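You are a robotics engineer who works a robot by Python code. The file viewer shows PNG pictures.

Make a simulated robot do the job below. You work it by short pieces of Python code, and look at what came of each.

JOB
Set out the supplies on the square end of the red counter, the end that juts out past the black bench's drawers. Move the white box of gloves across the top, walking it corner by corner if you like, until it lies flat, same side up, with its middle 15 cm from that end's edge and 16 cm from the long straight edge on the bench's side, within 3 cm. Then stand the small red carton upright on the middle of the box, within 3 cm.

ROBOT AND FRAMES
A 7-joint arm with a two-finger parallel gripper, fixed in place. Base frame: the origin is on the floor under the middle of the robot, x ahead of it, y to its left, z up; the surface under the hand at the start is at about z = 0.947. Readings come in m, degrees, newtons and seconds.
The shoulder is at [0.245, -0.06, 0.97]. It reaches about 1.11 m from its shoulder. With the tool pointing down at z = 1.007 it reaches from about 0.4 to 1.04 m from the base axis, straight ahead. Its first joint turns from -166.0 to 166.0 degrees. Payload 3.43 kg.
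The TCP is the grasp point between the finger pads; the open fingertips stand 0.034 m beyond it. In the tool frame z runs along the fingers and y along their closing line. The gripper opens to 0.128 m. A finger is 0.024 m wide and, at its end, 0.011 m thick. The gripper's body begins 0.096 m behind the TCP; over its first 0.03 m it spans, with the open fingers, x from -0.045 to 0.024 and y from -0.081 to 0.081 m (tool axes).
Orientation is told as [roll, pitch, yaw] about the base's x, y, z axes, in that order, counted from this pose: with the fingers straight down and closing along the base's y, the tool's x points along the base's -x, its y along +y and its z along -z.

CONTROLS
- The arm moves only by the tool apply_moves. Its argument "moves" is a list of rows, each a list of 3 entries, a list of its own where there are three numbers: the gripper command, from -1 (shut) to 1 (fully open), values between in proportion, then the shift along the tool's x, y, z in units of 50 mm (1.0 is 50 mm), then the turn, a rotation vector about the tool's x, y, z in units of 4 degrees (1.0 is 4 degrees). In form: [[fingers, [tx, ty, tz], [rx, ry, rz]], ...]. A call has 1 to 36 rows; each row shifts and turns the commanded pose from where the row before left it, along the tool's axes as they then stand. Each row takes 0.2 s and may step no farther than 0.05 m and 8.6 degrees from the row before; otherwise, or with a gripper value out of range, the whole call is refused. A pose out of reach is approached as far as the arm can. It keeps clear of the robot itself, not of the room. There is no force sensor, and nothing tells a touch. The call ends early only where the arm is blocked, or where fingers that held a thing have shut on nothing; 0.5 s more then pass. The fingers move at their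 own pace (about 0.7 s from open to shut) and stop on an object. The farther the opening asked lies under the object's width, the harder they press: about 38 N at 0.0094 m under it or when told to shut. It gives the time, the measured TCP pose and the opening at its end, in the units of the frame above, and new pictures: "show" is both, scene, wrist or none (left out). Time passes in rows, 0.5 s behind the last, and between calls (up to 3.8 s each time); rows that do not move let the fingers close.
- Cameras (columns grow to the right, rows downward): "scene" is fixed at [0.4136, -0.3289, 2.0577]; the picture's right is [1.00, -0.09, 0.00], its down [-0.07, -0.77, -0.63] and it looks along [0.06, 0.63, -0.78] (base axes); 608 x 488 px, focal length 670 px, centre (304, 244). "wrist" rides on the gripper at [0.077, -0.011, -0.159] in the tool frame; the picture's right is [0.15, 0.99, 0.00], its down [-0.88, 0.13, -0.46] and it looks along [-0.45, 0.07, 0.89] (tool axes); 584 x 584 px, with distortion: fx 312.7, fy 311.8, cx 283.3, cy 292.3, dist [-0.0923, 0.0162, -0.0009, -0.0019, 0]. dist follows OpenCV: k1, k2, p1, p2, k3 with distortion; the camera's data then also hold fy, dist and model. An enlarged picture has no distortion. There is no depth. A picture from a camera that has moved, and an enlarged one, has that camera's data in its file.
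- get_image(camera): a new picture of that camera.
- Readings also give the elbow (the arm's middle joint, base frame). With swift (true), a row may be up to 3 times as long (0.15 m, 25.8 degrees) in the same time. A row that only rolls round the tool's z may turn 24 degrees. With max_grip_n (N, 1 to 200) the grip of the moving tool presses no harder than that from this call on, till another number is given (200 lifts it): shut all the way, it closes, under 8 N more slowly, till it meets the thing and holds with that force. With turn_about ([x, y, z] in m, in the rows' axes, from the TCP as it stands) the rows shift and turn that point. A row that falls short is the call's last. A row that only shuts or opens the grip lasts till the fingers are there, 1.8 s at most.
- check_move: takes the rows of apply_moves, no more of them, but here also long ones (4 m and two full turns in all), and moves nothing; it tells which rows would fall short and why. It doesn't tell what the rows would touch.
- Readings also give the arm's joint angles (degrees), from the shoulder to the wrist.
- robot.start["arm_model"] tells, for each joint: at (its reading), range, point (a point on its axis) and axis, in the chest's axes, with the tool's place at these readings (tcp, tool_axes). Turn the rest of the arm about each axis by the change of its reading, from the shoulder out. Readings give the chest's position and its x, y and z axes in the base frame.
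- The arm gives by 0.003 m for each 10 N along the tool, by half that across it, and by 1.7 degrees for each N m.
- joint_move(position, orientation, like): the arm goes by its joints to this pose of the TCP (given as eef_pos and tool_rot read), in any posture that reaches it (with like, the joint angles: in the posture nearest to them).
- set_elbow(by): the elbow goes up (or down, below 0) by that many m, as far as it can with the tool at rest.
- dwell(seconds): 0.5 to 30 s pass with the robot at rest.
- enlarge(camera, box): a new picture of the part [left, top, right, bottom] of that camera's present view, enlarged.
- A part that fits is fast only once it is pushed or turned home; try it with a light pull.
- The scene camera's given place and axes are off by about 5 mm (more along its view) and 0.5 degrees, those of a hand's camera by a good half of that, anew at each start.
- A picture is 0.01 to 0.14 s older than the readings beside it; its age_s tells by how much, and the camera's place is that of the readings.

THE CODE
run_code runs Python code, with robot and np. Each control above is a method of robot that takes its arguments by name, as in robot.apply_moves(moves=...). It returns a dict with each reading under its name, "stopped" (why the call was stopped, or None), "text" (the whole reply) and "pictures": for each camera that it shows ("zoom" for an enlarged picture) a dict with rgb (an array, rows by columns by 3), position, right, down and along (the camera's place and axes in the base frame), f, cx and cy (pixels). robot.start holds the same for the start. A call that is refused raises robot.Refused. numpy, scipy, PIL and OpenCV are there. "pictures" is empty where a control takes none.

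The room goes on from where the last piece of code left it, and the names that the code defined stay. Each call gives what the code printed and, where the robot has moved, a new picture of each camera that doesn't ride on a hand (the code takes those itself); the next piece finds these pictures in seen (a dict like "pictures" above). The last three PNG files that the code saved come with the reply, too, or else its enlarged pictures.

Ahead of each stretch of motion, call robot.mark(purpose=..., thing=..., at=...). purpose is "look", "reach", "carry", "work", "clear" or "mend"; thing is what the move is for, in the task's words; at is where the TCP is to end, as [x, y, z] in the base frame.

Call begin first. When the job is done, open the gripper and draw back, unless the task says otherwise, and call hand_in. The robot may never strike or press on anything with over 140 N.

Request:
begin()

```text
The code runs in /workdir/runs/start0.
clock: 0.0
eef_pos: [0.2451, 0.5231, 1.2029]
tool_rot: [0.1, 0.1, 0.2]
finger_gap: 0.128
joint angles: [-94.5, 18.4, -2.9, 68.0, 3.3, 93.6, 88.4]
elbow: [0.2321, 0.1202, 1.3885]
chest position: [0.2583, -0.0004, 0.9659]
chest axes: [[0.9999, 0.0004, -0.0136], [-0.0004, 1.0, 0.0], [0.0136, 0.0, 0.9999]]
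at 0 s; pictures: scene
```

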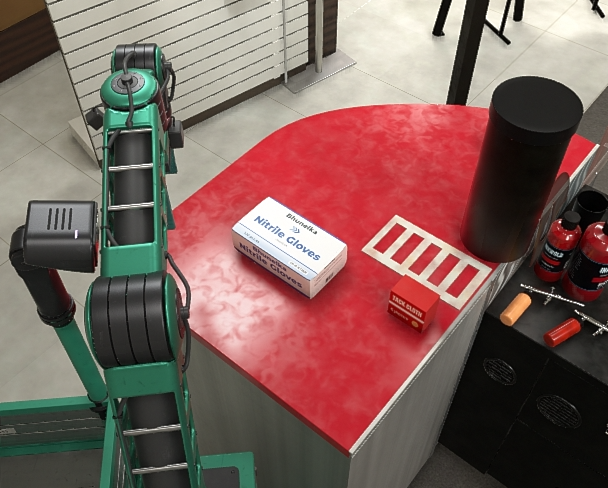

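```python
from PIL import Image
import json
print(robot.start.keys())
print(robot.start['text'])
print(robot.start['arm_model'])
for k,v in robot.start['pictures'].items():
    print(k,{a:b for a,b in v.items() if a!='rgb'})
r=robot.get_image(camera='wrist')
w=r['pictures']['wrist']
print({a:b for a,b in w.items() if a!='rgb'})
Image.fromarray(w['rgb']).save('w0.png')
s=robot.get_image(camera='scene')['pictures']['scene']
Image.fromarray(s['rgb']).resize((1216,976),Image.LANCZOS).save('s0.png')
```

```text
dict_keys(['stopped', 'text', 'clock', 'eef_pos', 'tool_rot', 'finger_gap', 'joint angles', 'elbow', 'chest position', 'chest axes', 'pictures', 'arm_model'])
clock: 0.0
eef_pos: [0.2451, 0.5231, 1.2029]
tool_rot: [0.1, 0.1, 0.2]
finger_gap: 0.128
joint angles: [-94.5, 18.4, -2.9, 68.0, 3.3, 93.6, 88.4]
elbow: [0.2321, 0.1202, 1.3885]
chest position: [0.2583, -0.0004, 0.9659]
chest axes: [[0.9999, 0.0004, -0.0136], [-0.0004, 1.0, 0.0], [0.0136, 0.0, 0.9999]]
{'at': [-94.47, 18.4, -2.89, 67.99, 3.31, 93.58, 88.37], 'range': [[-164.0, 164.0], [-84.0, 118.0], [-147.0, 147.0], [2.0, 147.0], [-84.0, 84.0], [-115.0, 115.0], [-172.0, 172.0]], 'point': [[-0.0112, -0.06, -0.1465], [-0.0132, -0.06, 0.0035], [-0.0184, -0.017, 0.1331], [-0.0311, 0.1227, 0.4227], [-0.0424, 0.4372, 0.484], [-0.0402, 0.5232, 0.4895], [-0.0384, 0.5233, 0.4196]], 'axis': [[0.0136, 0.0, -0.9999], [-0.9969, -0.078, -0.0136], [-0.0375, 0.3147, 0.9485], [-0.9991, -0.0301, -0.0296], [0.0276, 0.0637, -0.9976], [-0.9993, 0.0276, -0.0259], [0.0259, 0.0013, -0.9997]], 'slides': [False, False, False, False, False, False, False], 'tcp': [-0.0337, 0.5235, 0.2386], 'tool_axes': [[-0.9997, -0.0007, -0.0259], [-0.0008, 1.0, 0.0012], [0.0259, 0.0013, -0.9997]]}
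scene {'position': array([ 0.4136, -0.3289,  2.0577]), 'right': array([ 0.9955, -0.0948,  0.    ]), 'down': array([-0.0735, -0.7718, -0.6316]), 'along': array([ 0.0599,  0.6288, -0.7753]), 'f': 670.4, 'cx': 304.0, 'cy': 244.0, 'age_s': 0.077}
wrist {'position': array([0.1679, 0.5129, 1.3597]), 'right': array([-1.473e-01,  9.891e-01,  3.000e-04]), 'down': array([0.8816, 0.1313, 0.4534]), 'along': array([ 0.4484,  0.067 , -0.8913]), 'f': 312.7, 'cx': 283.3, 'cy': 292.3, 'fy': 311.8, 'dist': array([-0.0923,  0.0162, -0.0009, -0.0019,  0.    ]), 'model': 'radial', 'age_s': 0.1}
{'position': array([0.1679, 0.5129, 1.3597]), 'right': array([-1.473e-01,  9.891e-01,  3.000e-04]), 'down': array([0.8816, 0.1313, 0.4534]), 'along': array([ 0.4484,  0.067 , -0.8913]), 'f': 312.7, 'cx': 283.3, 'cy': 292.3, 'fy': 311.8, 'dist': array([-0.0923,  0.0162, -0.0009, -0.0019,  0.    ]), 'model': 'radial', 'age_s': 0.1}
at 0 s; pictures: w0.png, s0.png
```

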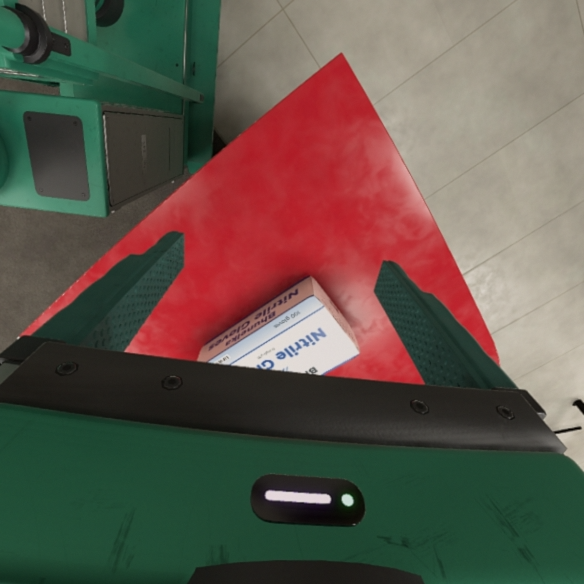

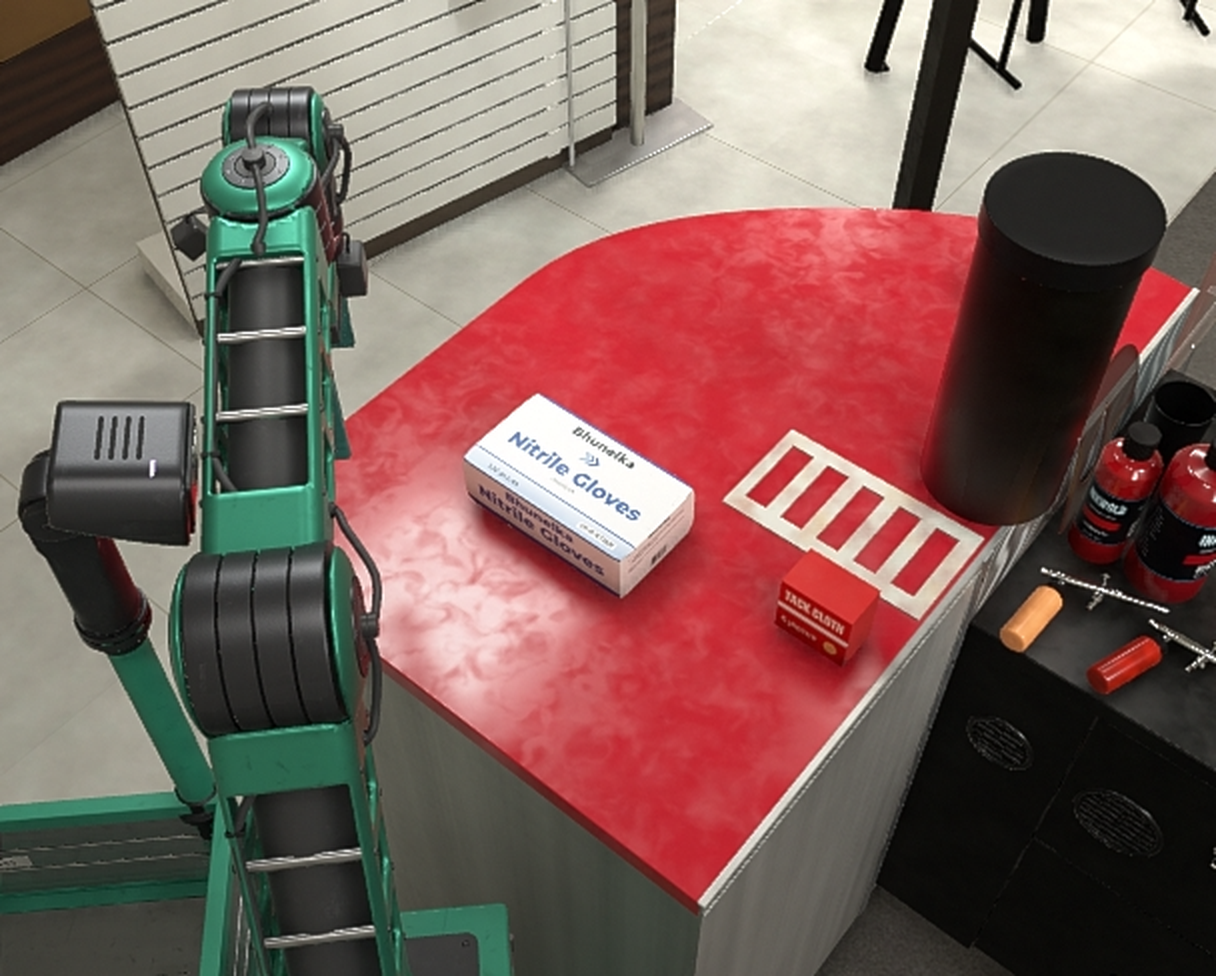

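```python
Z={}
for n,b in dict(box=[220,180,360,320],carton=[370,260,460,350],corner=[290,380,410,488]).items():
    z=robot.enlarge(camera='scene',box=b)['pictures']['zoom']
    Z[n]=z
    print(n,z['rgb'].shape,{a:c for a,c in z.items() if a!='rgb'})
    Image.fromarray(z['rgb']).save(n+'.png')
```

```text
box (488, 608, 3) {'position': array([ 0.4136, -0.3289,  2.0577]), 'right': array([ 0.9955, -0.0948,  0.    ]), 'down': array([-0.0735, -0.7718, -0.6316]), 'along': array([ 0.0599,  0.6288, -0.7753]), 'f': 2336.8, 'cx': 352.8, 'cy': 223.1, 'age_s': 0.077}
carton (488, 608, 3) {'position': array([ 0.4136, -0.3289,  2.0577]), 'right': array([ 0.9955, -0.0948,  0.    ]), 'down': array([-0.0735, -0.7718, -0.6316]), 'along': array([ 0.0599,  0.6288, -0.7753]), 'f': 3635.0, 'cx': -297.9, 'cy': -86.8, 'age_s': 0.077}
corner (488, 608, 3) {'position': array([ 0.4136, -0.3289,  2.0577]), 'right': array([ 0.9955, -0.0948,  0.    ]), 'down': array([-0.0735, -0.7718, -0.6316]), 'along': array([ 0.0599,  0.6288, -0.7753]), 'f': 3029.1, 'cx': 96.1, 'cy': -614.5, 'age_s': 0.077}
at 0 s; pictures: box.png, carton.png, corner.png
```

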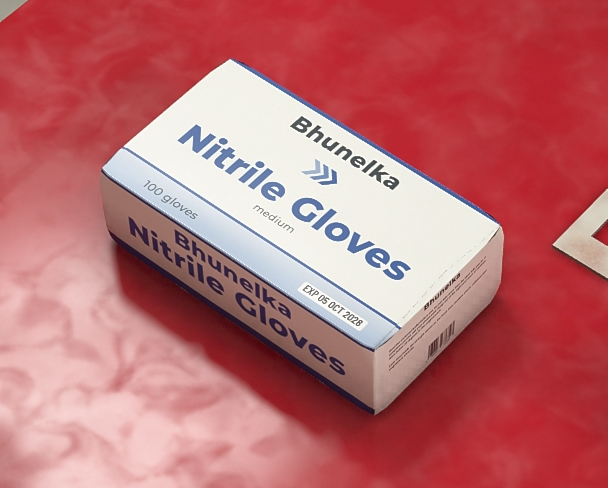

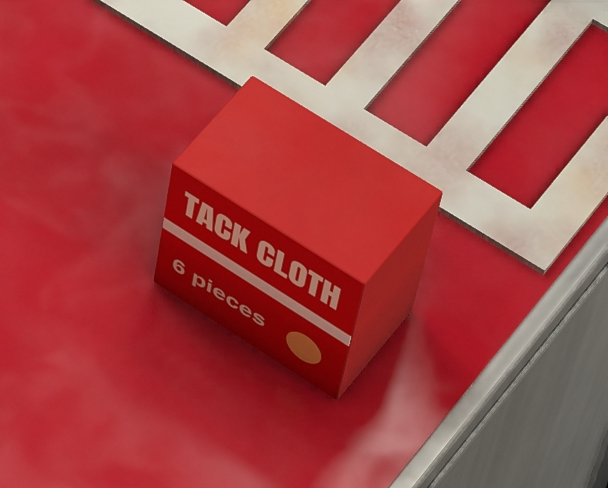

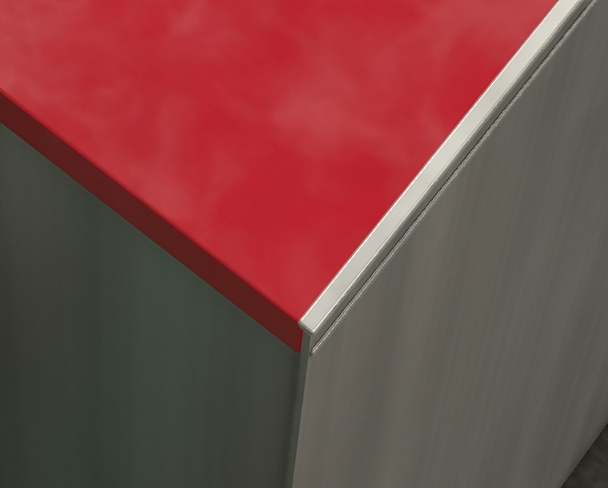

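```python
import cv2
from scipy.spatial.transform import Rotation as Rot
np.set_printoptions(precision=4,suppress=True)
def ray(c,u,v):
    if 'dist' in c:
        K=np.array([[c['f'],0,c['cx']],[0,c['fy'],c['cy']],[0,0,1]])
        p=cv2.undistortPointsIter(np.array([[[u,v]]],float),K,np.array(c['dist']),None,None,(3,100,1e-9))[0,0]
    else: p=[(u-c['cx'])/c['f'],(v-c['cy'])/c['f']]
    d=c['along']+p[0]*c['right']+p[1]*c['down']
    return d/np.linalg.norm(d)
def hit(c,u,v,z):
    d=ray(c,u,v); return c['position']+d*(z-c['position'][2])/d[2]
def proj(c,P):
    q=np.array(P)-c['position']
    q=np.array([q@c['right'],q@c['down'],q@c['along']])
    if 'dist' in c:
        K=np.array([[c['f'],0,c['cx']],[0,c['fy'],c['cy']],[0,0,1]])
        return cv2.projectPoints(q[None],np.zeros(3),np.zeros(3),K,np.array(c['dist']))[0][0,0]
    return np.array([c['cx']+c['f']*q[0]/q[2],c['cy']+c['f']*q[1]/q[2]])
def tri(obs):
    A=np.zeros((3,3));b=np.zeros(3)
    for c,u,v in obs:
        d=ray(c,u,v);M=np.eye(3)-np.outer(d,d);A+=M;b+=M@c['position']
    P=np.linalg.solve(A,b)
    return P,[np.round(proj(c,P)-[u,v],1) for c,u,v in obs]
def height(c,bot,top,z0):
    B=hit(c,*bot,z0)
    hs=np.arange(0,0.5,0.0005)
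    e=[np.linalg.norm(proj(c,B+[0,0,h])-top) for h in hs]
    return B,hs[np.argmin(e)],min(e)
ZT=0.947
print('corner',hit(Z['corner'],300,323,ZT),hit(Z['corner'],313,331,ZT))
print('end edge',hit(Z['corner'],0,88,ZT),hit(s,192,329,ZT))
print('long edge',hit(Z['corner'],558,0,ZT),hit(Z['corner'],585,0,ZT),hit(s,597,144,ZT),hit(Z['carton'],390,488,ZT),hit(Z['carton'],608,221,ZT))
print('wrist corner',hit(w,342,53,ZT),hit(w,20,336,ZT),hit(w,190,178,ZT),hit(w,497,352,ZT))
print('box',height(Z['box'],(375,415),(374,350),ZT),height(Z['box'],(110,235),(102,170),ZT))
print(hit(Z['box'],500,285,ZT))
print('carton',height(Z['carton'],(337,398),(364,283),ZT),height(Z['carton'],(154,281),(173,164),ZT),height(Z['carton'],(412,311),(442,193),ZT))
```

```text
corner [0.5328 0.1099 0.947 ] [0.5372 0.1064 0.947 ]
end edge [0.4272 0.2167 0.947 ] [0.2633 0.3811 0.947 ]
long edge [0.6555 0.2339 0.947 ] [0.6664 0.2329 0.947 ] [1.2387 0.8167 0.947 ] [0.714  0.2915 0.947 ] [0.818  0.3945 0.947 ]
wrist corner [0.0705 0.5648 0.947 ] [0.5251 0.1122 0.947 ] [0.2317 0.4031 0.947 ] [0.4365 0.9289 0.947 ]
box (array([0.4986, 0.4291, 0.947 ]), np.float64(0.0635), np.float64(1.9064475411220303)) (array([0.351 , 0.5766, 0.947 ]), np.float64(0.061), np.float64(0.2694583642179282))
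[0.5828 0.5159 0.947 ]
carton (array([0.703 , 0.3292, 0.947 ]), np.float64(0.0735), np.float64(2.4013739459796875)) (array([0.6468, 0.3844, 0.947 ]), np.float64(0.0735), np.float64(1.3894684060630837)) (array([0.7375, 0.3627, 0.947 ]), np.float64(0.074), np.float64(2.5843660915540565))
at 0 s; pictures: none, as the robot has not moved
```

```python
z=robot.enlarge(camera='wrist',box=[185,250,375,400])['pictures']['zoom']
Z['wbox']=z
Image.fromarray(z['rgb']).save('wbox.png')
print(z['rgb'].shape,{a:c for a,c in z.items() if a!='rgb'})
for n,b in dict(boxL=[215,185,315,265],boxR=[270,225,370,305]).items():
    z=robot.enlarge(camera='scene',box=b)['pictures']['zoom']
    Z[n]=z
    Image.fromarray(z['rgb']).resize((1216,976),Image.LANCZOS).save(n+'.png')
```

```text
(584, 584, 3) {'position': array([0.1679, 0.5129, 1.3597]), 'right': array([-0.1473,  0.9891,  0.0003]), 'down': array([0.8816, 0.1313, 0.4534]), 'along': array([ 0.4484,  0.067 , -0.8913]), 'f': 941.8, 'cx': 301.4, 'cy': 190.2, 'age_s': 0.1}
at 0 s; pictures: wbox.png, boxL.png, boxR.png
```

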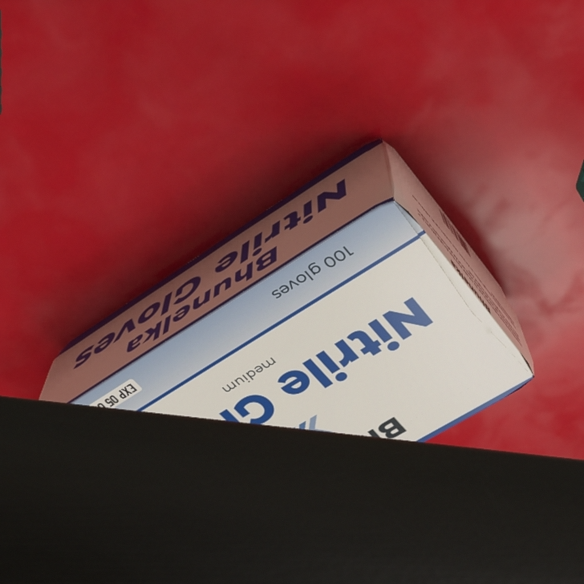

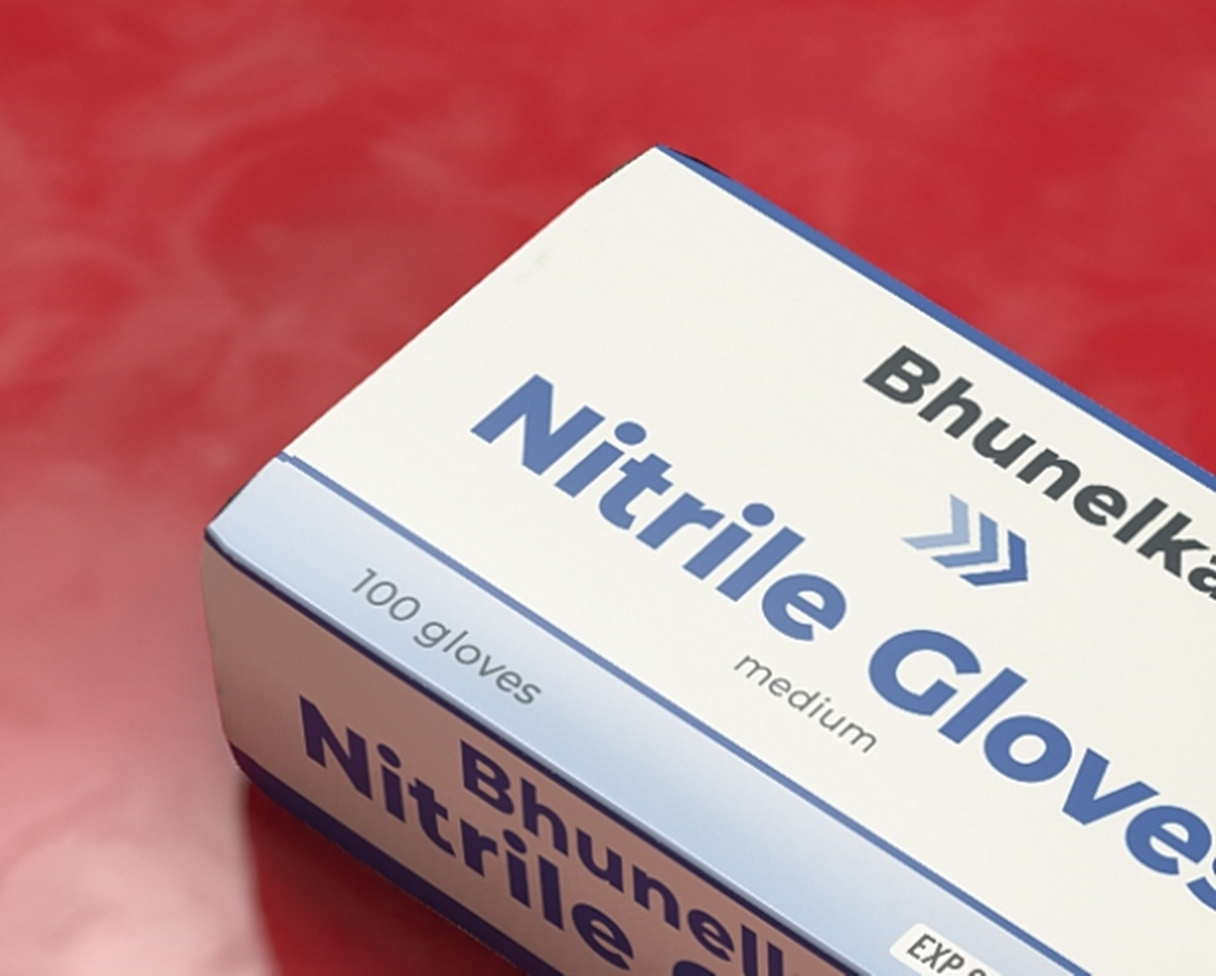

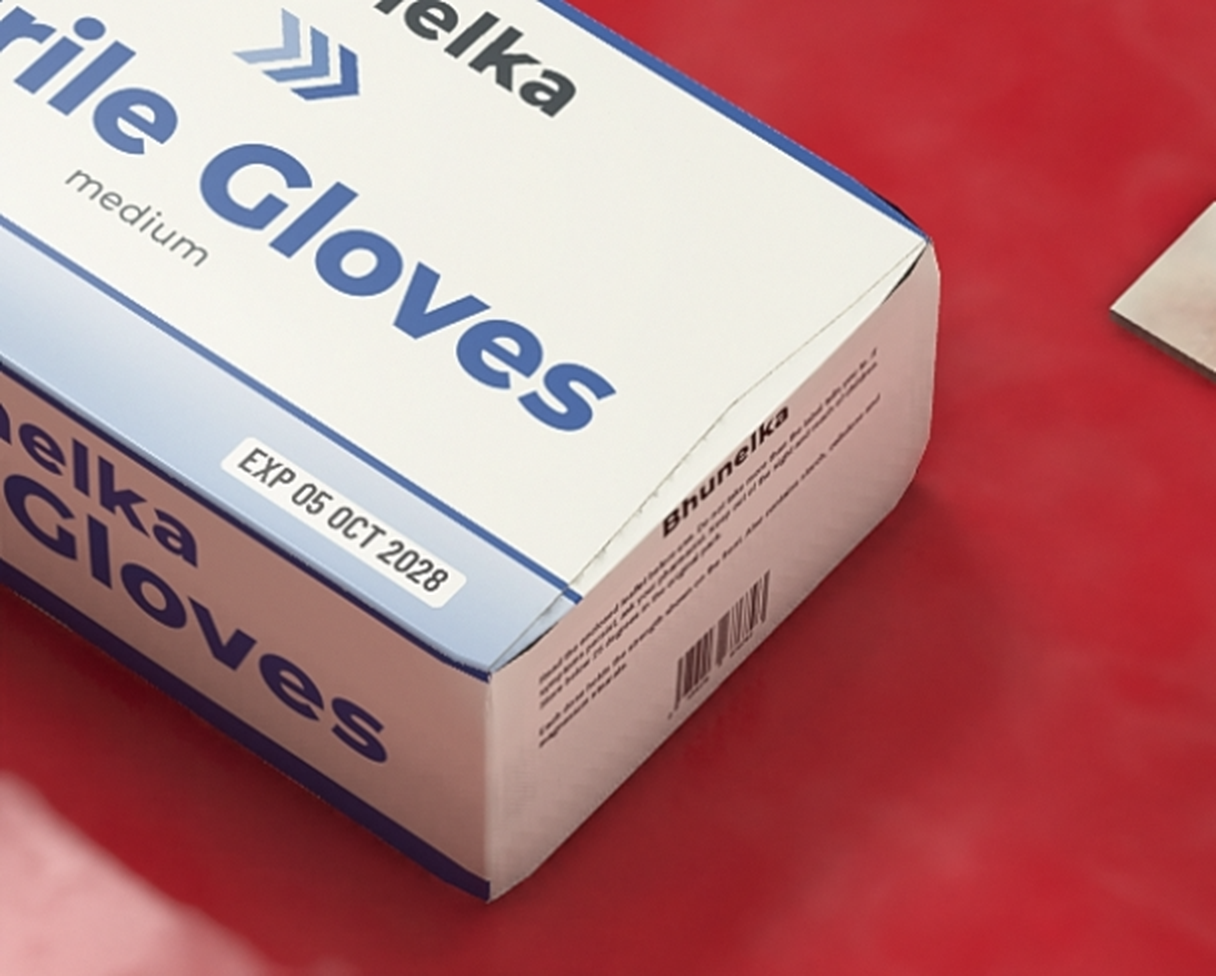

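```python
L,R_,W=Z['boxL'],Z['boxR'],Z['wbox']
print('near-left top',tri([(L,208/2,531/2),(W,394,199)]))
print('far-left top',tri([(L,658/2,146/2),(W,533,377)]))
print('near-left bot',tri([(L,240/2,772/2),(W,383,140)]))
print('N bottom-left',tri([(L,471/2,435/2),(W,411,297)]))
print('N top-left',tri([(L,535/2,375/2),(W,433,322)]))
print('E of EXP',tri([(L,237/2,470/2),(W,129,382)]))
for zz in (1.010,1.015,1.02):
    P=[hit(L,104,265.5,zz),hit(L,329,73,zz),hit(R_,465,119,zz),hit(R_,246,336,zz)]
    print(zz,np.array(P),[round(np.linalg.norm(P[i]-P[(i+1)%4]),4) for i in range(4)],np.mean(P,0))
C=Z['carton']
P=[hit(C,*p,1.0205) for p in [(173,164),(252,76),(442,193),(364,283)]]
print(np.array(P),[round(np.linalg.norm(P[i]-P[(i+1)%4]),4) for i in range(4)],np.mean(P,0))
print('stencil',[hit(s,u/2,v/2,ZT) for u,v in [(724,498),(792,430),(985,535),(918,618)]])
print('cyl',[hit(s,u/2,v/2,ZT) for u,v in [(922,475),(990,525),(1055,490)]])
```

```text
near-left top (array([0.3492, 0.5815, 1.0004]), [array([-4.5,  5.4]), array([2.6, 5. ])])
far-left top (array([0.4322, 0.6648, 1.0005]), [array([-1.3,  3.1]), array([1.6, 2.2])])
near-left bot (array([0.3497, 0.5816, 0.9356]), [array([-3.7,  3.8]), array([1.6, 3.5])])
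N bottom-left (array([0.3955, 0.598 , 1.0023]), [array([-2.5,  4. ]), array([1.9, 3.2])])
N top-left (array([0.4073, 0.6106, 1.0024]), [array([-2.2,  3.8]), array([1.9, 3. ])])
E of EXP (array([0.3622, 0.4877, 1.1241]), [array([-2.1,  2.8]), array([1.6, 3.1])])
1.01 [[0.3514 0.5756 1.01  ]
 [0.4326 0.6573 1.01  ]
 [0.5796 0.5116 1.01  ]
 [0.4984 0.43   1.01  ]] [np.float64(0.1152), np.float64(0.207), np.float64(0.1151), np.float64(0.2069)] [0.4655 0.5436 1.01  ]
1.015 [[0.3517 0.5713 1.015 ]
 [0.4325 0.6526 1.015 ]
 [0.5789 0.5076 1.015 ]
 [0.498  0.4264 1.015 ]] [np.float64(0.1146), np.float64(0.206), np.float64(0.1145), np.float64(0.2059)] [0.4653 0.5395 1.015 ]
1.02 [[0.352  0.567  1.02  ]
 [0.4324 0.6479 1.02  ]
 [0.5781 0.5035 1.02  ]
 [0.4976 0.4228 1.02  ]] [np.float64(0.1141), np.float64(0.205), np.float64(0.114), np.float64(0.2049)] [0.465  0.5353 1.02  ]
[[0.6464 0.3845 1.0205]
 [0.681  0.4196 1.0205]
 [0.737  0.3636 1.0205]
 [0.7023 0.3296 1.0205]] [np.float64(0.0493), np.float64(0.0791), np.float64(0.0485), np.float64(0.0784)] [0.6917 0.3743 1.0205]
stencil [array([0.6208, 0.5466, 0.947 ]), array([0.7101, 0.6351, 0.947 ]), array([0.8833, 0.4721, 0.947 ]), array([0.7893, 0.3775, 0.947 ])]
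cyl [array([0.8378, 0.5578, 0.947 ]), array([0.8921, 0.4844, 0.947 ]), array([0.974, 0.524, 0.947])]
at 0 s; pictures: none, as the robot has not moved
```

```python
for n,b in dict(fl=[20,210,200,390],fr=[360,240,540,420]).items():
    z=robot.enlarge(camera='wrist',box=b)['pictures']['zoom']
    Z[n]=z
    Image.fromarray(z['rgb']).save(n+'.png')
z=robot.enlarge(camera='scene',box=[60,30,220,200])['pictures']['zoom'];Z['hand']=z
Image.fromarray(z['rgb']).save('hand.png')
print(hit(W,383,140,ZT),hit(W,394,199,1.010),hit(W,533,377,1.010),height(W,(383,140),(394,199),ZT),hit(W,54,360,ZT))
```

```text
[0.3431 0.5786 0.947 ] [0.3422 0.5781 1.01  ] [0.4241 0.6597 1.01  ] (array([0.3431, 0.5786, 0.947 ]), np.float64(0.061), np.float64(0.2548382015459935)) [0.4972 0.4267 0.947 ]
at 0 s; pictures: fl.png, fr.png, hand.png
```

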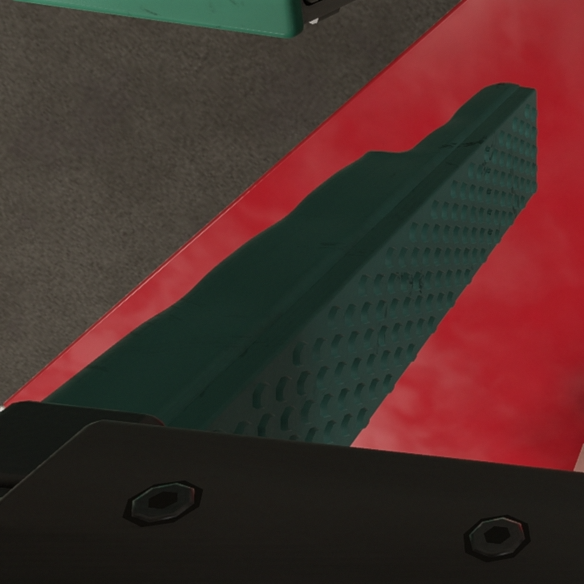

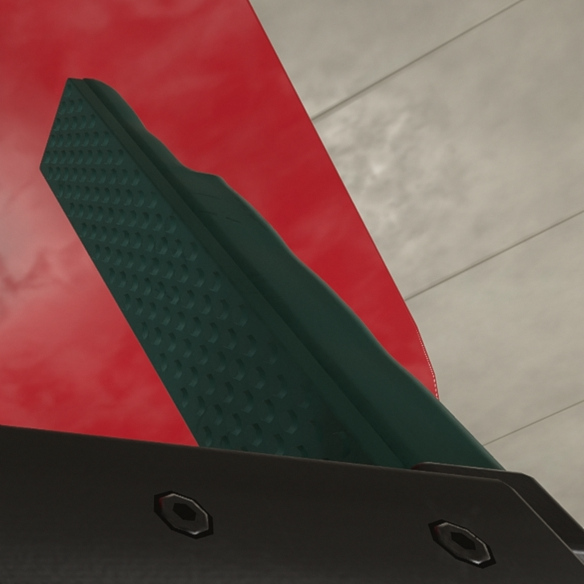

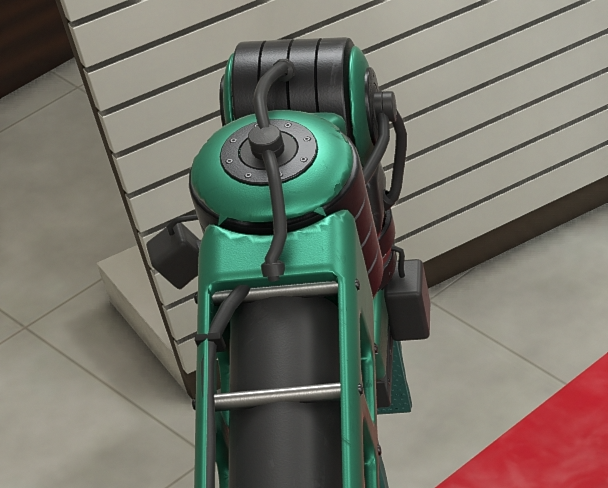

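```python
R0=np.diag([-1.,1,-1])
def Rt(rpy): return Rot.from_euler('xyz',rpy,degrees=True).as_matrix()@R0
p0=np.array(robot.start['eef_pos']);Rs=Rt(robot.start['tool_rot'])
print('cam in tool',Rs.T@(w['position']-p0))
def toolplane(c,u,v,y):
    o=Rs.T@(c['position']-p0);d=Rs.T@ray(c,u,v);return o+d*(y-o[1])/d[1]
print([toolplane(Z['fl'],*p,-0.064) for p in [(535,89),(537,190),(350,446),(225,425)]])
print([toolplane(Z['fr'],*p,0.064) for p in [(69,78),(40,168),(199,446),(375,462)]])

cmd={'p':p0.copy(),'R':Rs.copy(),'g':1.0}
def gap2g(gap): return float(np.clip(gap/0.064-1,-1,1))
def rows_from(poses,st=None):
    st=st or cmd
    p,R=st['p'].copy(),st['R'].copy();rows=[]
    for q,Q,g in poses:
        t=R.T@(q-p)/0.05
        rv=np.degrees(Rot.from_matrix(R.T@Q).as_rotvec())/4
        rows.append([float(g),[float(x) for x in t],[float(x) for x in rv]])
        p,R=q,Q
    return rows
def prof(n,ramp=2):
    v=np.array([min(1,(i+1)/(ramp+1),(n-i)/(ramp+1)) for i in range(n)]);return np.cumsum(v)/v.sum()
def bez(ctrl,t):
    P=[np.array(c,float) for c in ctrl]
    while len(P)>1:P=[(1-t)*a+t*b for a,b in zip(P,P[1:])]
    return P[0]
def path(ctrl,Ra,Rb,ga,gb,n,ramp=2):
    ts=np.linspace(0,1,400);pts=np.array([bez(ctrl,t) for t in ts])
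    sl=np.r_[0,np.cumsum(np.linalg.norm(np.diff(pts,axis=0),axis=1))]+ts*1e-9
    rv=Rot.from_matrix(Ra.T@Rb).as_rotvec();out=[]
    for f in prof(n,ramp):
        t=np.interp(f*sl[-1],sl,ts)
        out.append((bez(ctrl,t),Ra@Rot.from_rotvec(rv*f).as_matrix(),ga+(gb-ga)*f))
    return out
def go(poses,show='wrist',**kw):
    r=robot.apply_moves(moves=rows_from(poses),show=show,**kw)
    cmd['p'],cmd['R'],cmd['g']=poses[-1]
    print(r['text']);print('stopped',r['stopped'],'cmd',cmd['p'])
    return r
eu=np.array([-1,1,0])/2**.5;ev=np.array([1,1,0])/2**.5
Cn=np.array([0.5345,0.1085,ZT])
goal=Cn+0.16*eu+0.15*ev
bc=np.array([0.4655,0.5436,ZT])
D=goal-bc;dn=D/np.linalg.norm(D)
print('goal',goal,D,np.degrees(np.arctan2(D[1],D[0])))
def contact_tcp(bc,yaw,gap,a=0.107,b=0.061,eu=eu,ev=ev):
    R=Rt([0,0,yaw]);x,y=R[:,0],R[:,1]
    e=[0.012*x+sg*gap/2*y for sg in (1,-1)]
    e1=max(e,key=lambda q:q@eu);e2=max(e,key=lambda q:q@ev)
    tu=a-e1@eu;tv=b-e2@ev
    return bc+tu*eu+tv*ev,(a,tv+e1@ev),(tu+e2@eu,b)
for yaw in (75,80,90):
    print(yaw,contact_tcp(bc,yaw,0.085))
T=contact_tcp(bc+[-0.006,0.002,0],80,0.085)[0]
pre=T-dn*0.025
Ry=Rt([0,0,80])
hov=pre.copy();hov[2]=1.09
P1=path([p0,[hov[0],hov[1],1.19],hov],Rs,Ry,1,gap2g(0.085),13)
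low=pre.copy();low[2]=ZT+0.034+0.014
P2=path([hov,low],Ry,Ry,gap2g(0.085),gap2g(0.085),5)
end=T+D;end[2]=low[2]
P3=path([low,end],Ry,Ry,gap2g(0.085),gap2g(0.085),14)
print(hov,end)
print(robot.check_move(moves=rows_from(P1+P2+P3))['text'])
```

```text
cam in tool [ 0.0775 -0.0097 -0.1567]
[array([ 0.0138, -0.064 ,  0.0342]), array([-0.0102, -0.064 ,  0.0357]), array([-0.0112, -0.064 , -0.0548]), array([ 0.0104, -0.064 , -0.0786])]
[array([0.0155, 0.064 , 0.0295]), array([-0.0072,  0.064 ,  0.03  ]), array([-0.0072,  0.064 , -0.0587]), array([ 0.0157,  0.064 , -0.0846])]
goal [0.5274 0.3277 0.947 ] [ 0.0619 -0.2159  0.    ] -73.99472959759744
75 (array([0.4471, 0.6329, 0.947 ]), (0.107, np.float64(0.018499999999999996)), (np.float64(0.03338784067832272), 0.061))
80 (array([0.4424, 0.6324, 0.947 ]), (0.107, np.float64(0.012246002910161091)), (np.float64(0.03737207623543571), 0.061))
90 (array([0.433 , 0.6319, 0.947 ]), (0.107, np.float64(0.0008959235991434708)), (np.float64(0.04689592359914344), 0.061))
[0.4295 0.6584 1.09  ] [0.4984 0.4185 0.995 ]
every row is in reach
at 0 s; pictures: scene
```

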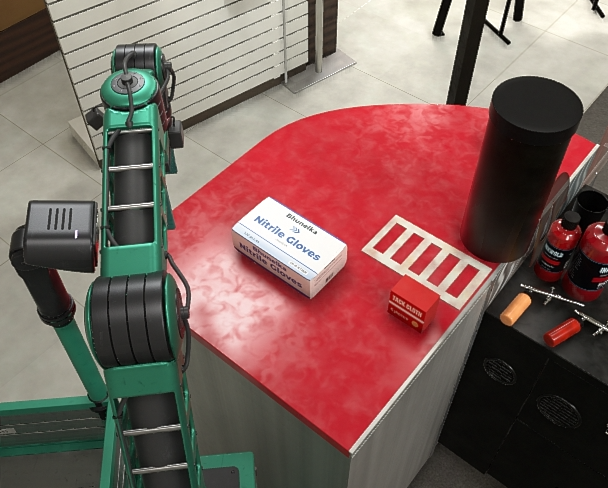

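```python
robot.mark(purpose='reach',thing='white box of gloves',at=[float(x) for x in low])
r1=go(P1)
w1=r1['pictures']['wrist']
Image.fromarray(w1['rgb']).resize((1168,1168),Image.LANCZOS).save('w1.png')
```

```text
clock: 3.8
eef_pos: [0.4279, 0.6589, 1.0905]
tool_rot: [0.3, 0.1, 79.5]
finger_gap: 0.0858
joint angles: [-71.0, 46.6, 6.5, 36.3, -36.6, 99.0, 32.1]
elbow: [0.3549, 0.2805, 1.2537]
joints allow a turn about the tool's z of: [230.0, -10.0]
chest position: [0.2582, -0.0004, 0.9658]
chest axes: [[0.9999, 0.0003, -0.0137], [-0.0003, 1.0, -0.0001], [0.0137, 0.0001, 0.9999]]
stopped None cmd [0.4295 0.6584 1.09  ]
at 4 s; pictures: scene, w1.png
```

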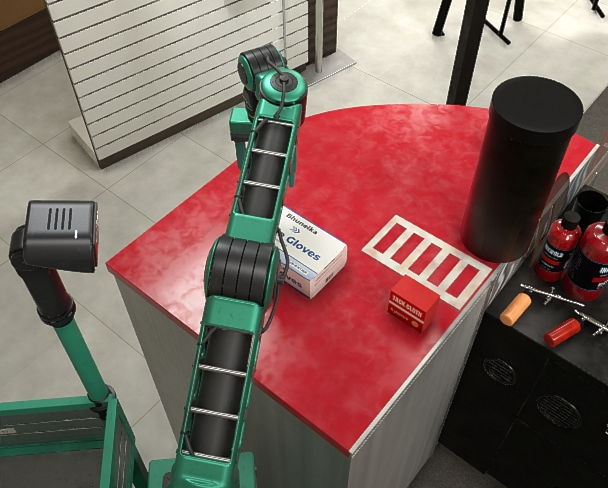

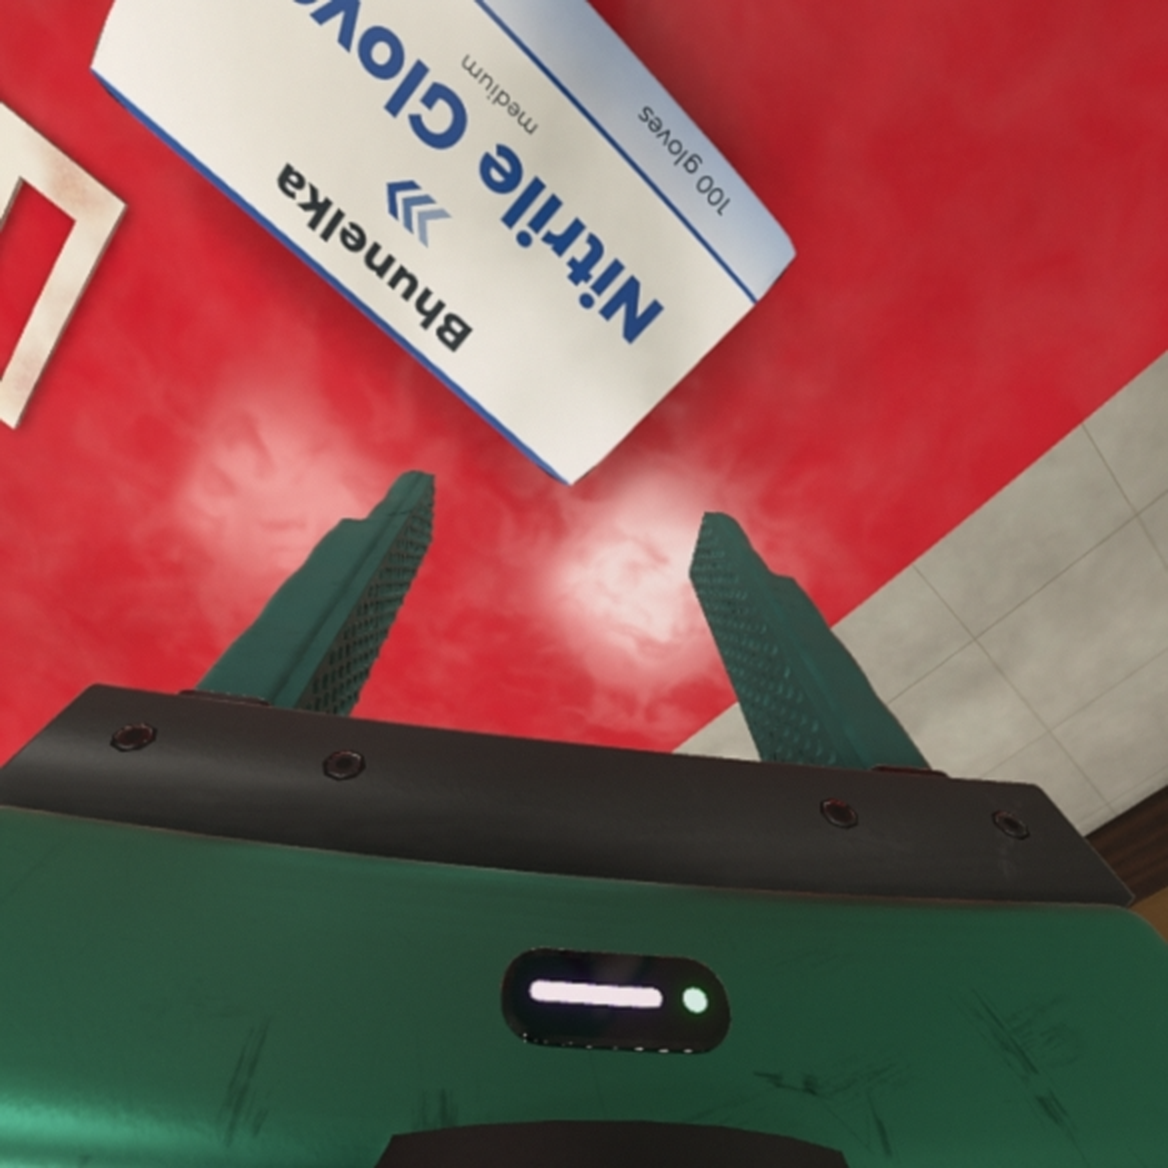

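```python
print('far-left top',tri([(w1,571/2,485/2),(W,533,377)]),tri([(w1,571/2,485/2),(L,329,73)]))
print('near-left top',tri([(w1,796/2,254/2),(W,394,199)]),tri([(w1,796/2,254/2),(L,104,265.5)]))
print('far-right top',tri([(w1,91/2,68/2),(R_,465,119)]))
print('N',tri([(w1,664/2,308/2),(W,411,297)]),tri([(w1,639/2,344/2),(W,433,322)]))
print('stencil',tri([(w1,126/2,206/2),(s,362,249)]),tri([(w1,15/2,429/2),(s,396,215)]))
for zz in(1.005,1.010,1.015):
    P=[hit(w1,u/2,v/2,zz) for u,v in [(796,254),(571,485),(91,68)]]
    print(zz,np.array(P),np.linalg.norm(P[0]-P[1]),np.linalg.norm(P[2]-P[1]),(P[0]+P[2])/2)
s1=seen['scene']
print('left corner',hit(s1,106,265,ZT),tri([(s1,106,265),(w,342,53)]))
```

```text
far-left top (array([0.4251, 0.6597, 1.0086]), [array([0.1, 0.6]), array([-1. , -0.2])]) (array([0.4289, 0.6593, 1.008 ]), [array([-4.6, -0. ]), array([-10.6,   0.3])])
near-left top (array([0.3432, 0.5775, 1.0085]), [array([0.3, 1.4]), array([-2.4,  0.1])]) (array([0.3483, 0.5756, 1.0122]), [array([-4.9, -1.6]), array([-9.7, -3.8])])
far-right top (array([0.5778, 0.5105, 1.0095]), [array([-3.1,  1.2]), array([-5. ,  3.7])])
N (array([0.3897, 0.5945, 1.0092]), [array([0.2, 0.9]), array([-1.4,  0. ])]) (array([0.399 , 0.6062, 1.0127]), [array([0.2, 0.6]), array([-1.,  0.])])
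stencil (array([0.6179, 0.5438, 0.9476]), [array([-3.2,  1.6]), array([-1.1,  0.9])]) (array([0.7106, 0.637 , 0.9442]), [array([-0.3,  0.3]), array([-0.1,  0.2])])
1.005 [[0.3423 0.5764 1.005 ]
 [0.4251 0.6604 1.005 ]
 [0.5784 0.5086 1.005 ]] 0.11797831979291266 0.21567410811110915 [0.4603 0.5425 1.005 ]
1.01 [[0.344  0.5765 1.01  ]
 [0.4251 0.6588 1.01  ]
 [0.5752 0.5101 1.01  ]] 0.11555874801701205 0.21125093116051208 [0.4596 0.5433 1.01  ]
1.015 [[0.3457 0.5767 1.015 ]
 [0.4251 0.6572 1.015 ]
 [0.5721 0.5116 1.015 ]] 0.11313917624111154 0.20682775420991514 [0.4589 0.5441 1.015 ]
left corner [0.0833 0.5548 0.947 ] (array([0.073 , 0.567 , 0.9323]), [array([-2.8,  0. ]), array([-0.8,  5.8])])
at 4 s; pictures: none, as the robot has not moved
```

```python
def polypath(pts,rad,Ra,Rb,ga,gb,n,ramp=2,rot=(0,1),grip=(0,1)):
    pts=[np.array(p,float) for p in pts];dense=[pts[0]]
    for i in range(1,len(pts)-1):
        a,b,c=pts[i-1],pts[i],pts[i+1]
        r=rad[i-1]
        A=b+(a-b)/np.linalg.norm(a-b)*r;B=b+(c-b)/np.linalg.norm(c-b)*r
        dense+= [bez([A,b,B],t) for t in np.linspace(0,1,30)]
    dense.append(pts[-1]);dense=np.array(dense)
    sl=np.r_[0,np.cumsum(np.linalg.norm(np.diff(dense,axis=0),axis=1)+1e-9)]
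    rv=Rot.from_matrix(Ra.T@Rb).as_rotvec();out=[]
    for f in prof(n,ramp):
        p=np.array([np.interp(f*sl[-1],sl,dense[:,k]) for k in range(3)])
        fr=np.clip((f-rot[0])/(rot[1]-rot[0]),0,1);fg=np.clip((f-grip[0])/(grip[1]-grip[0]),0,1)
        out.append((p,Ra@Rot.from_rotvec(rv*fr).as_matrix(),ga+(gb-ga)*fg))
    return out
g85=gap2g(0.085)
bcw=np.array([0.460,0.5435,ZT])
T=contact_tcp(bcw,80,0.0858)[0];T[2]=0.995
near=T-dn*0.006
robot.mark(purpose='reach',thing='white box of gloves',at=[float(x) for x in near])
ra=go(polypath([hov,low,near],[0.018],Ry,Ry,g85,g85,6,ramp=1),show='none')
endp=T+D
mid=T+0.55*D
robot.mark(purpose='work',thing='white box of gloves',at=[float(x) for x in endp])
r2=go(path([near,mid],Ry,Ry,g85,g85,11,ramp=2))
w2=r2['pictures']['wrist']
Image.fromarray(w2['rgb']).resize((1168,1168),Image.LANCZOS).save('w2.png')
```

```text
clock: 5.5
eef_pos: [0.4344, 0.6374, 0.9956]
tool_rot: [0.3, 0.0, 79.5]
finger_gap: 0.0858
joint angles: [-78.3, 42.9, -16.2, 56.4, -51.5, 76.7, 37.4]
elbow: [0.3267, 0.2692, 1.2772]
joints allow a turn about the tool's z of: [250.0, -240.0]
chest position: [0.2581, -0.0004, 0.9659]
chest axes: [[0.9999, 0.0003, -0.0137], [-0.0003, 1.0, -0.0001], [0.0137, 0.0001, 0.9999]]
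stopped None cmd [0.4354 0.6376 0.995 ]
clock: 8.1
eef_pos: [0.468, 0.5131, 0.9934]
tool_rot: [0.3, 0.1, 79.5]
finger_gap: 0.0859
joint angles: [-94.2, 31.4, -46.7, 84.7, -52.7, 62.2, 21.8]
elbow: [0.2572, 0.205, 1.3448]
joints allow a turn about the tool's z of: [230.0, -210.0]
chest position: [0.2581, -0.0004, 0.9659]
chest axes: [[0.9999, 0.0002, -0.0136], [-0.0002, 1.0, -0.0001], [0.0136, 0.0001, 0.9999]]
stopped None cmd [0.4711 0.5131 0.995 ]
at 8 s; pictures: scene, w2.png
```

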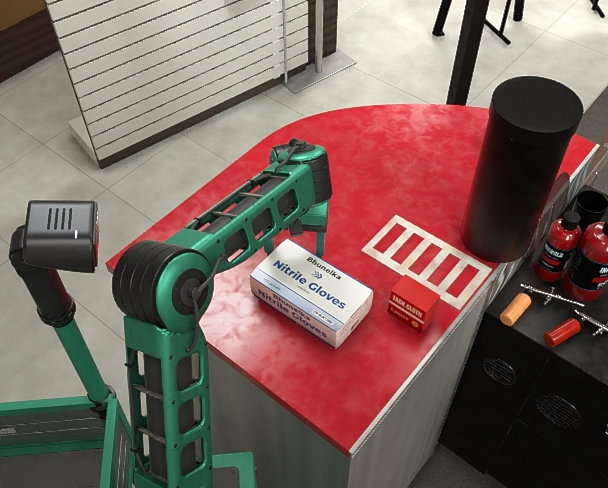

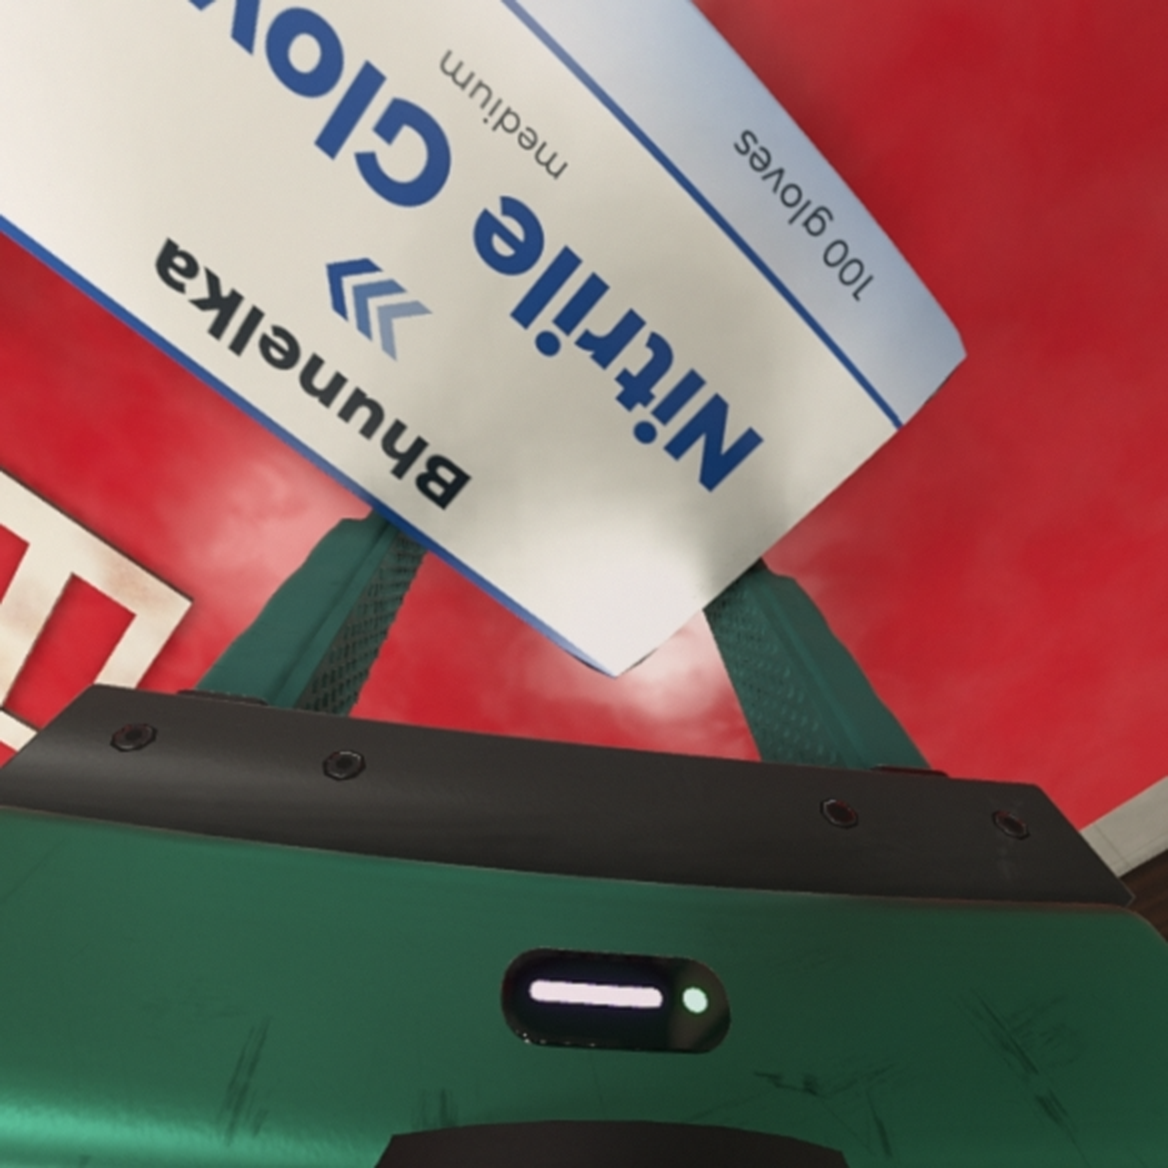

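```python
z2=robot.enlarge(camera='scene',box=[235,225,395,355])['pictures']['zoom']
Image.fromarray(z2['rgb']).resize((1216,976),Image.LANCZOS).save('z2.png')
P=[hit(w2,u/2,v/2,1.009) for u,v in [(967,355),(616,677),(0,228)]]
print(np.array(P),np.degrees(np.arctan2(*(P[1]-P[0])[[1,0]])),np.degrees(np.arctan2(*(P[2]-P[1])[[1,0]])))
```

```text
[[0.3752 0.4541 1.009 ]
 [0.4556 0.5391 1.009 ]
 [0.5864 0.4193 1.009 ]] 46.592369160522615 -42.47787286455732
at 8 s; pictures: z2.png
```

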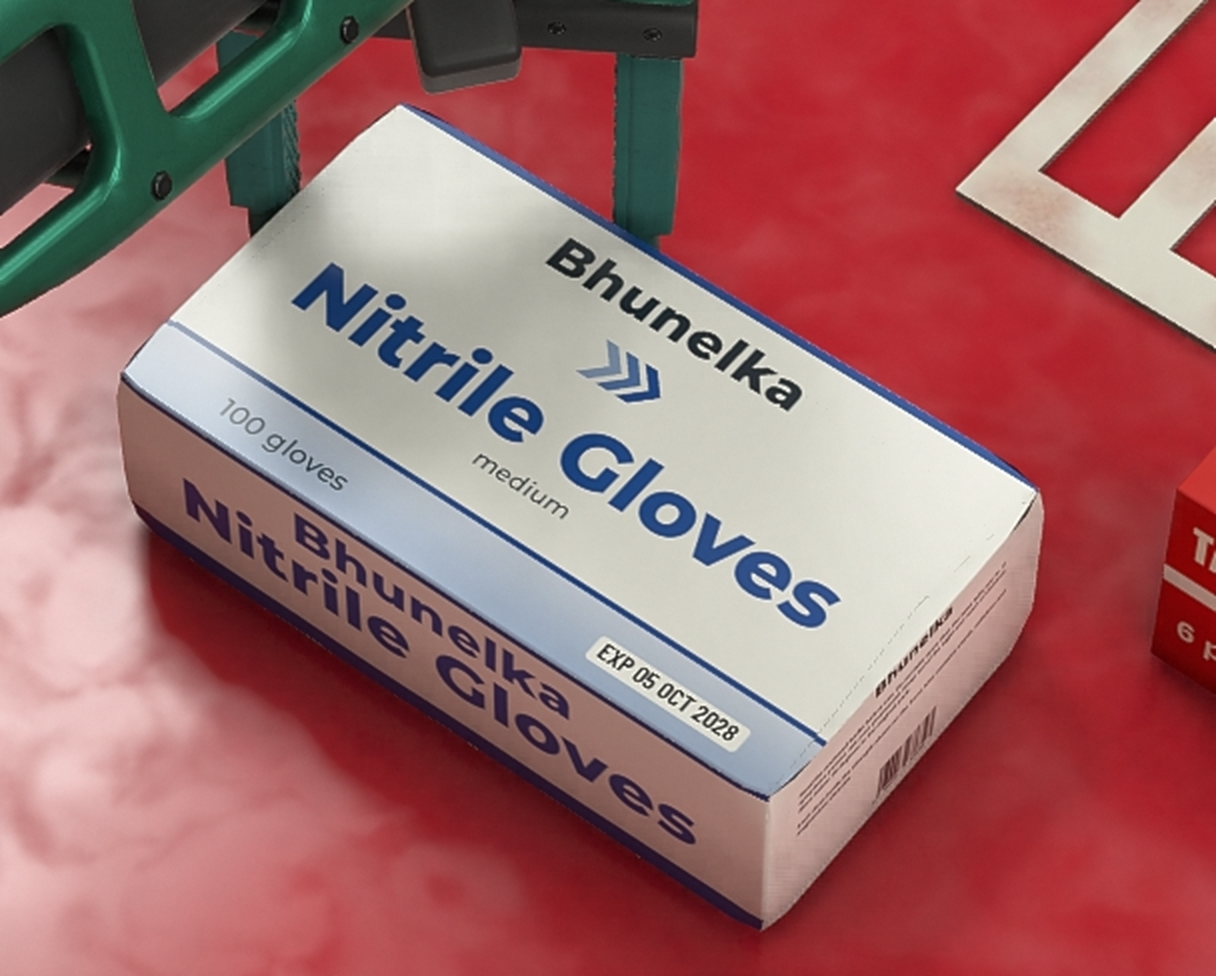

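```python
P=np.array([hit(z2,u/2,v/2,1.010) for u,v in [(122,374),(401,104),(1036,488),(768,795)]])
c2=P.mean(0);rem=goal-c2;rem[2]=0
print(P,c2,'uv',(c2-Cn)@eu,(c2-Cn)@ev,'rem',rem,0.45*D)
assert np.linalg.norm(rem-0.45*D)<0.015
endp=mid+rem
robot.mark(purpose='work',thing='white box of gloves',at=[float(x) for x in endp])
r3=go(path([mid,endp],Ry,Ry,g85,g85,10,ramp=2))
w3=r3['pictures']['wrist']
Image.fromarray(w3['rgb']).save('w3.png')
z3=robot.enlarge(camera='scene',box=[250,265,410,395])['pictures']['zoom']
Image.fromarray(z3['rgb']).resize((1216,976),Image.LANCZOS).save('z3.png')
```

```text
[[0.3833 0.4538 1.01  ]
 [0.4624 0.5374 1.01  ]
 [0.6131 0.3957 1.01  ]
 [0.5338 0.3118 1.01  ]] [0.4981 0.4247 1.01  ] uv 0.24929882200556194 0.19786660790849692 rem [ 0.0293 -0.097   0.    ] [ 0.0279 -0.0972  0.    ]
clock: 11.1
eef_pos: [0.4985, 0.4164, 0.9944]
tool_rot: [0.3, 0.1, 79.5]
finger_gap: 0.0859
joint angles: [-93.4, 18.2, -41.9, 102.2, -24.9, 61.5, -4.4]
elbow: [0.2591, 0.114, 1.3927]
joints allow a turn about the tool's z of: [190.0, -90.0]
chest position: [0.2581, -0.0005, 0.9659]
chest axes: [[0.9999, 0.0001, -0.0137], [-0.0001, 1.0, -0.0001], [0.0137, 0.0001, 0.9999]]
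stopped None cmd [0.5004 0.4161 0.995 ]
at 11 s; pictures: scene, w3.png, z3.png
```

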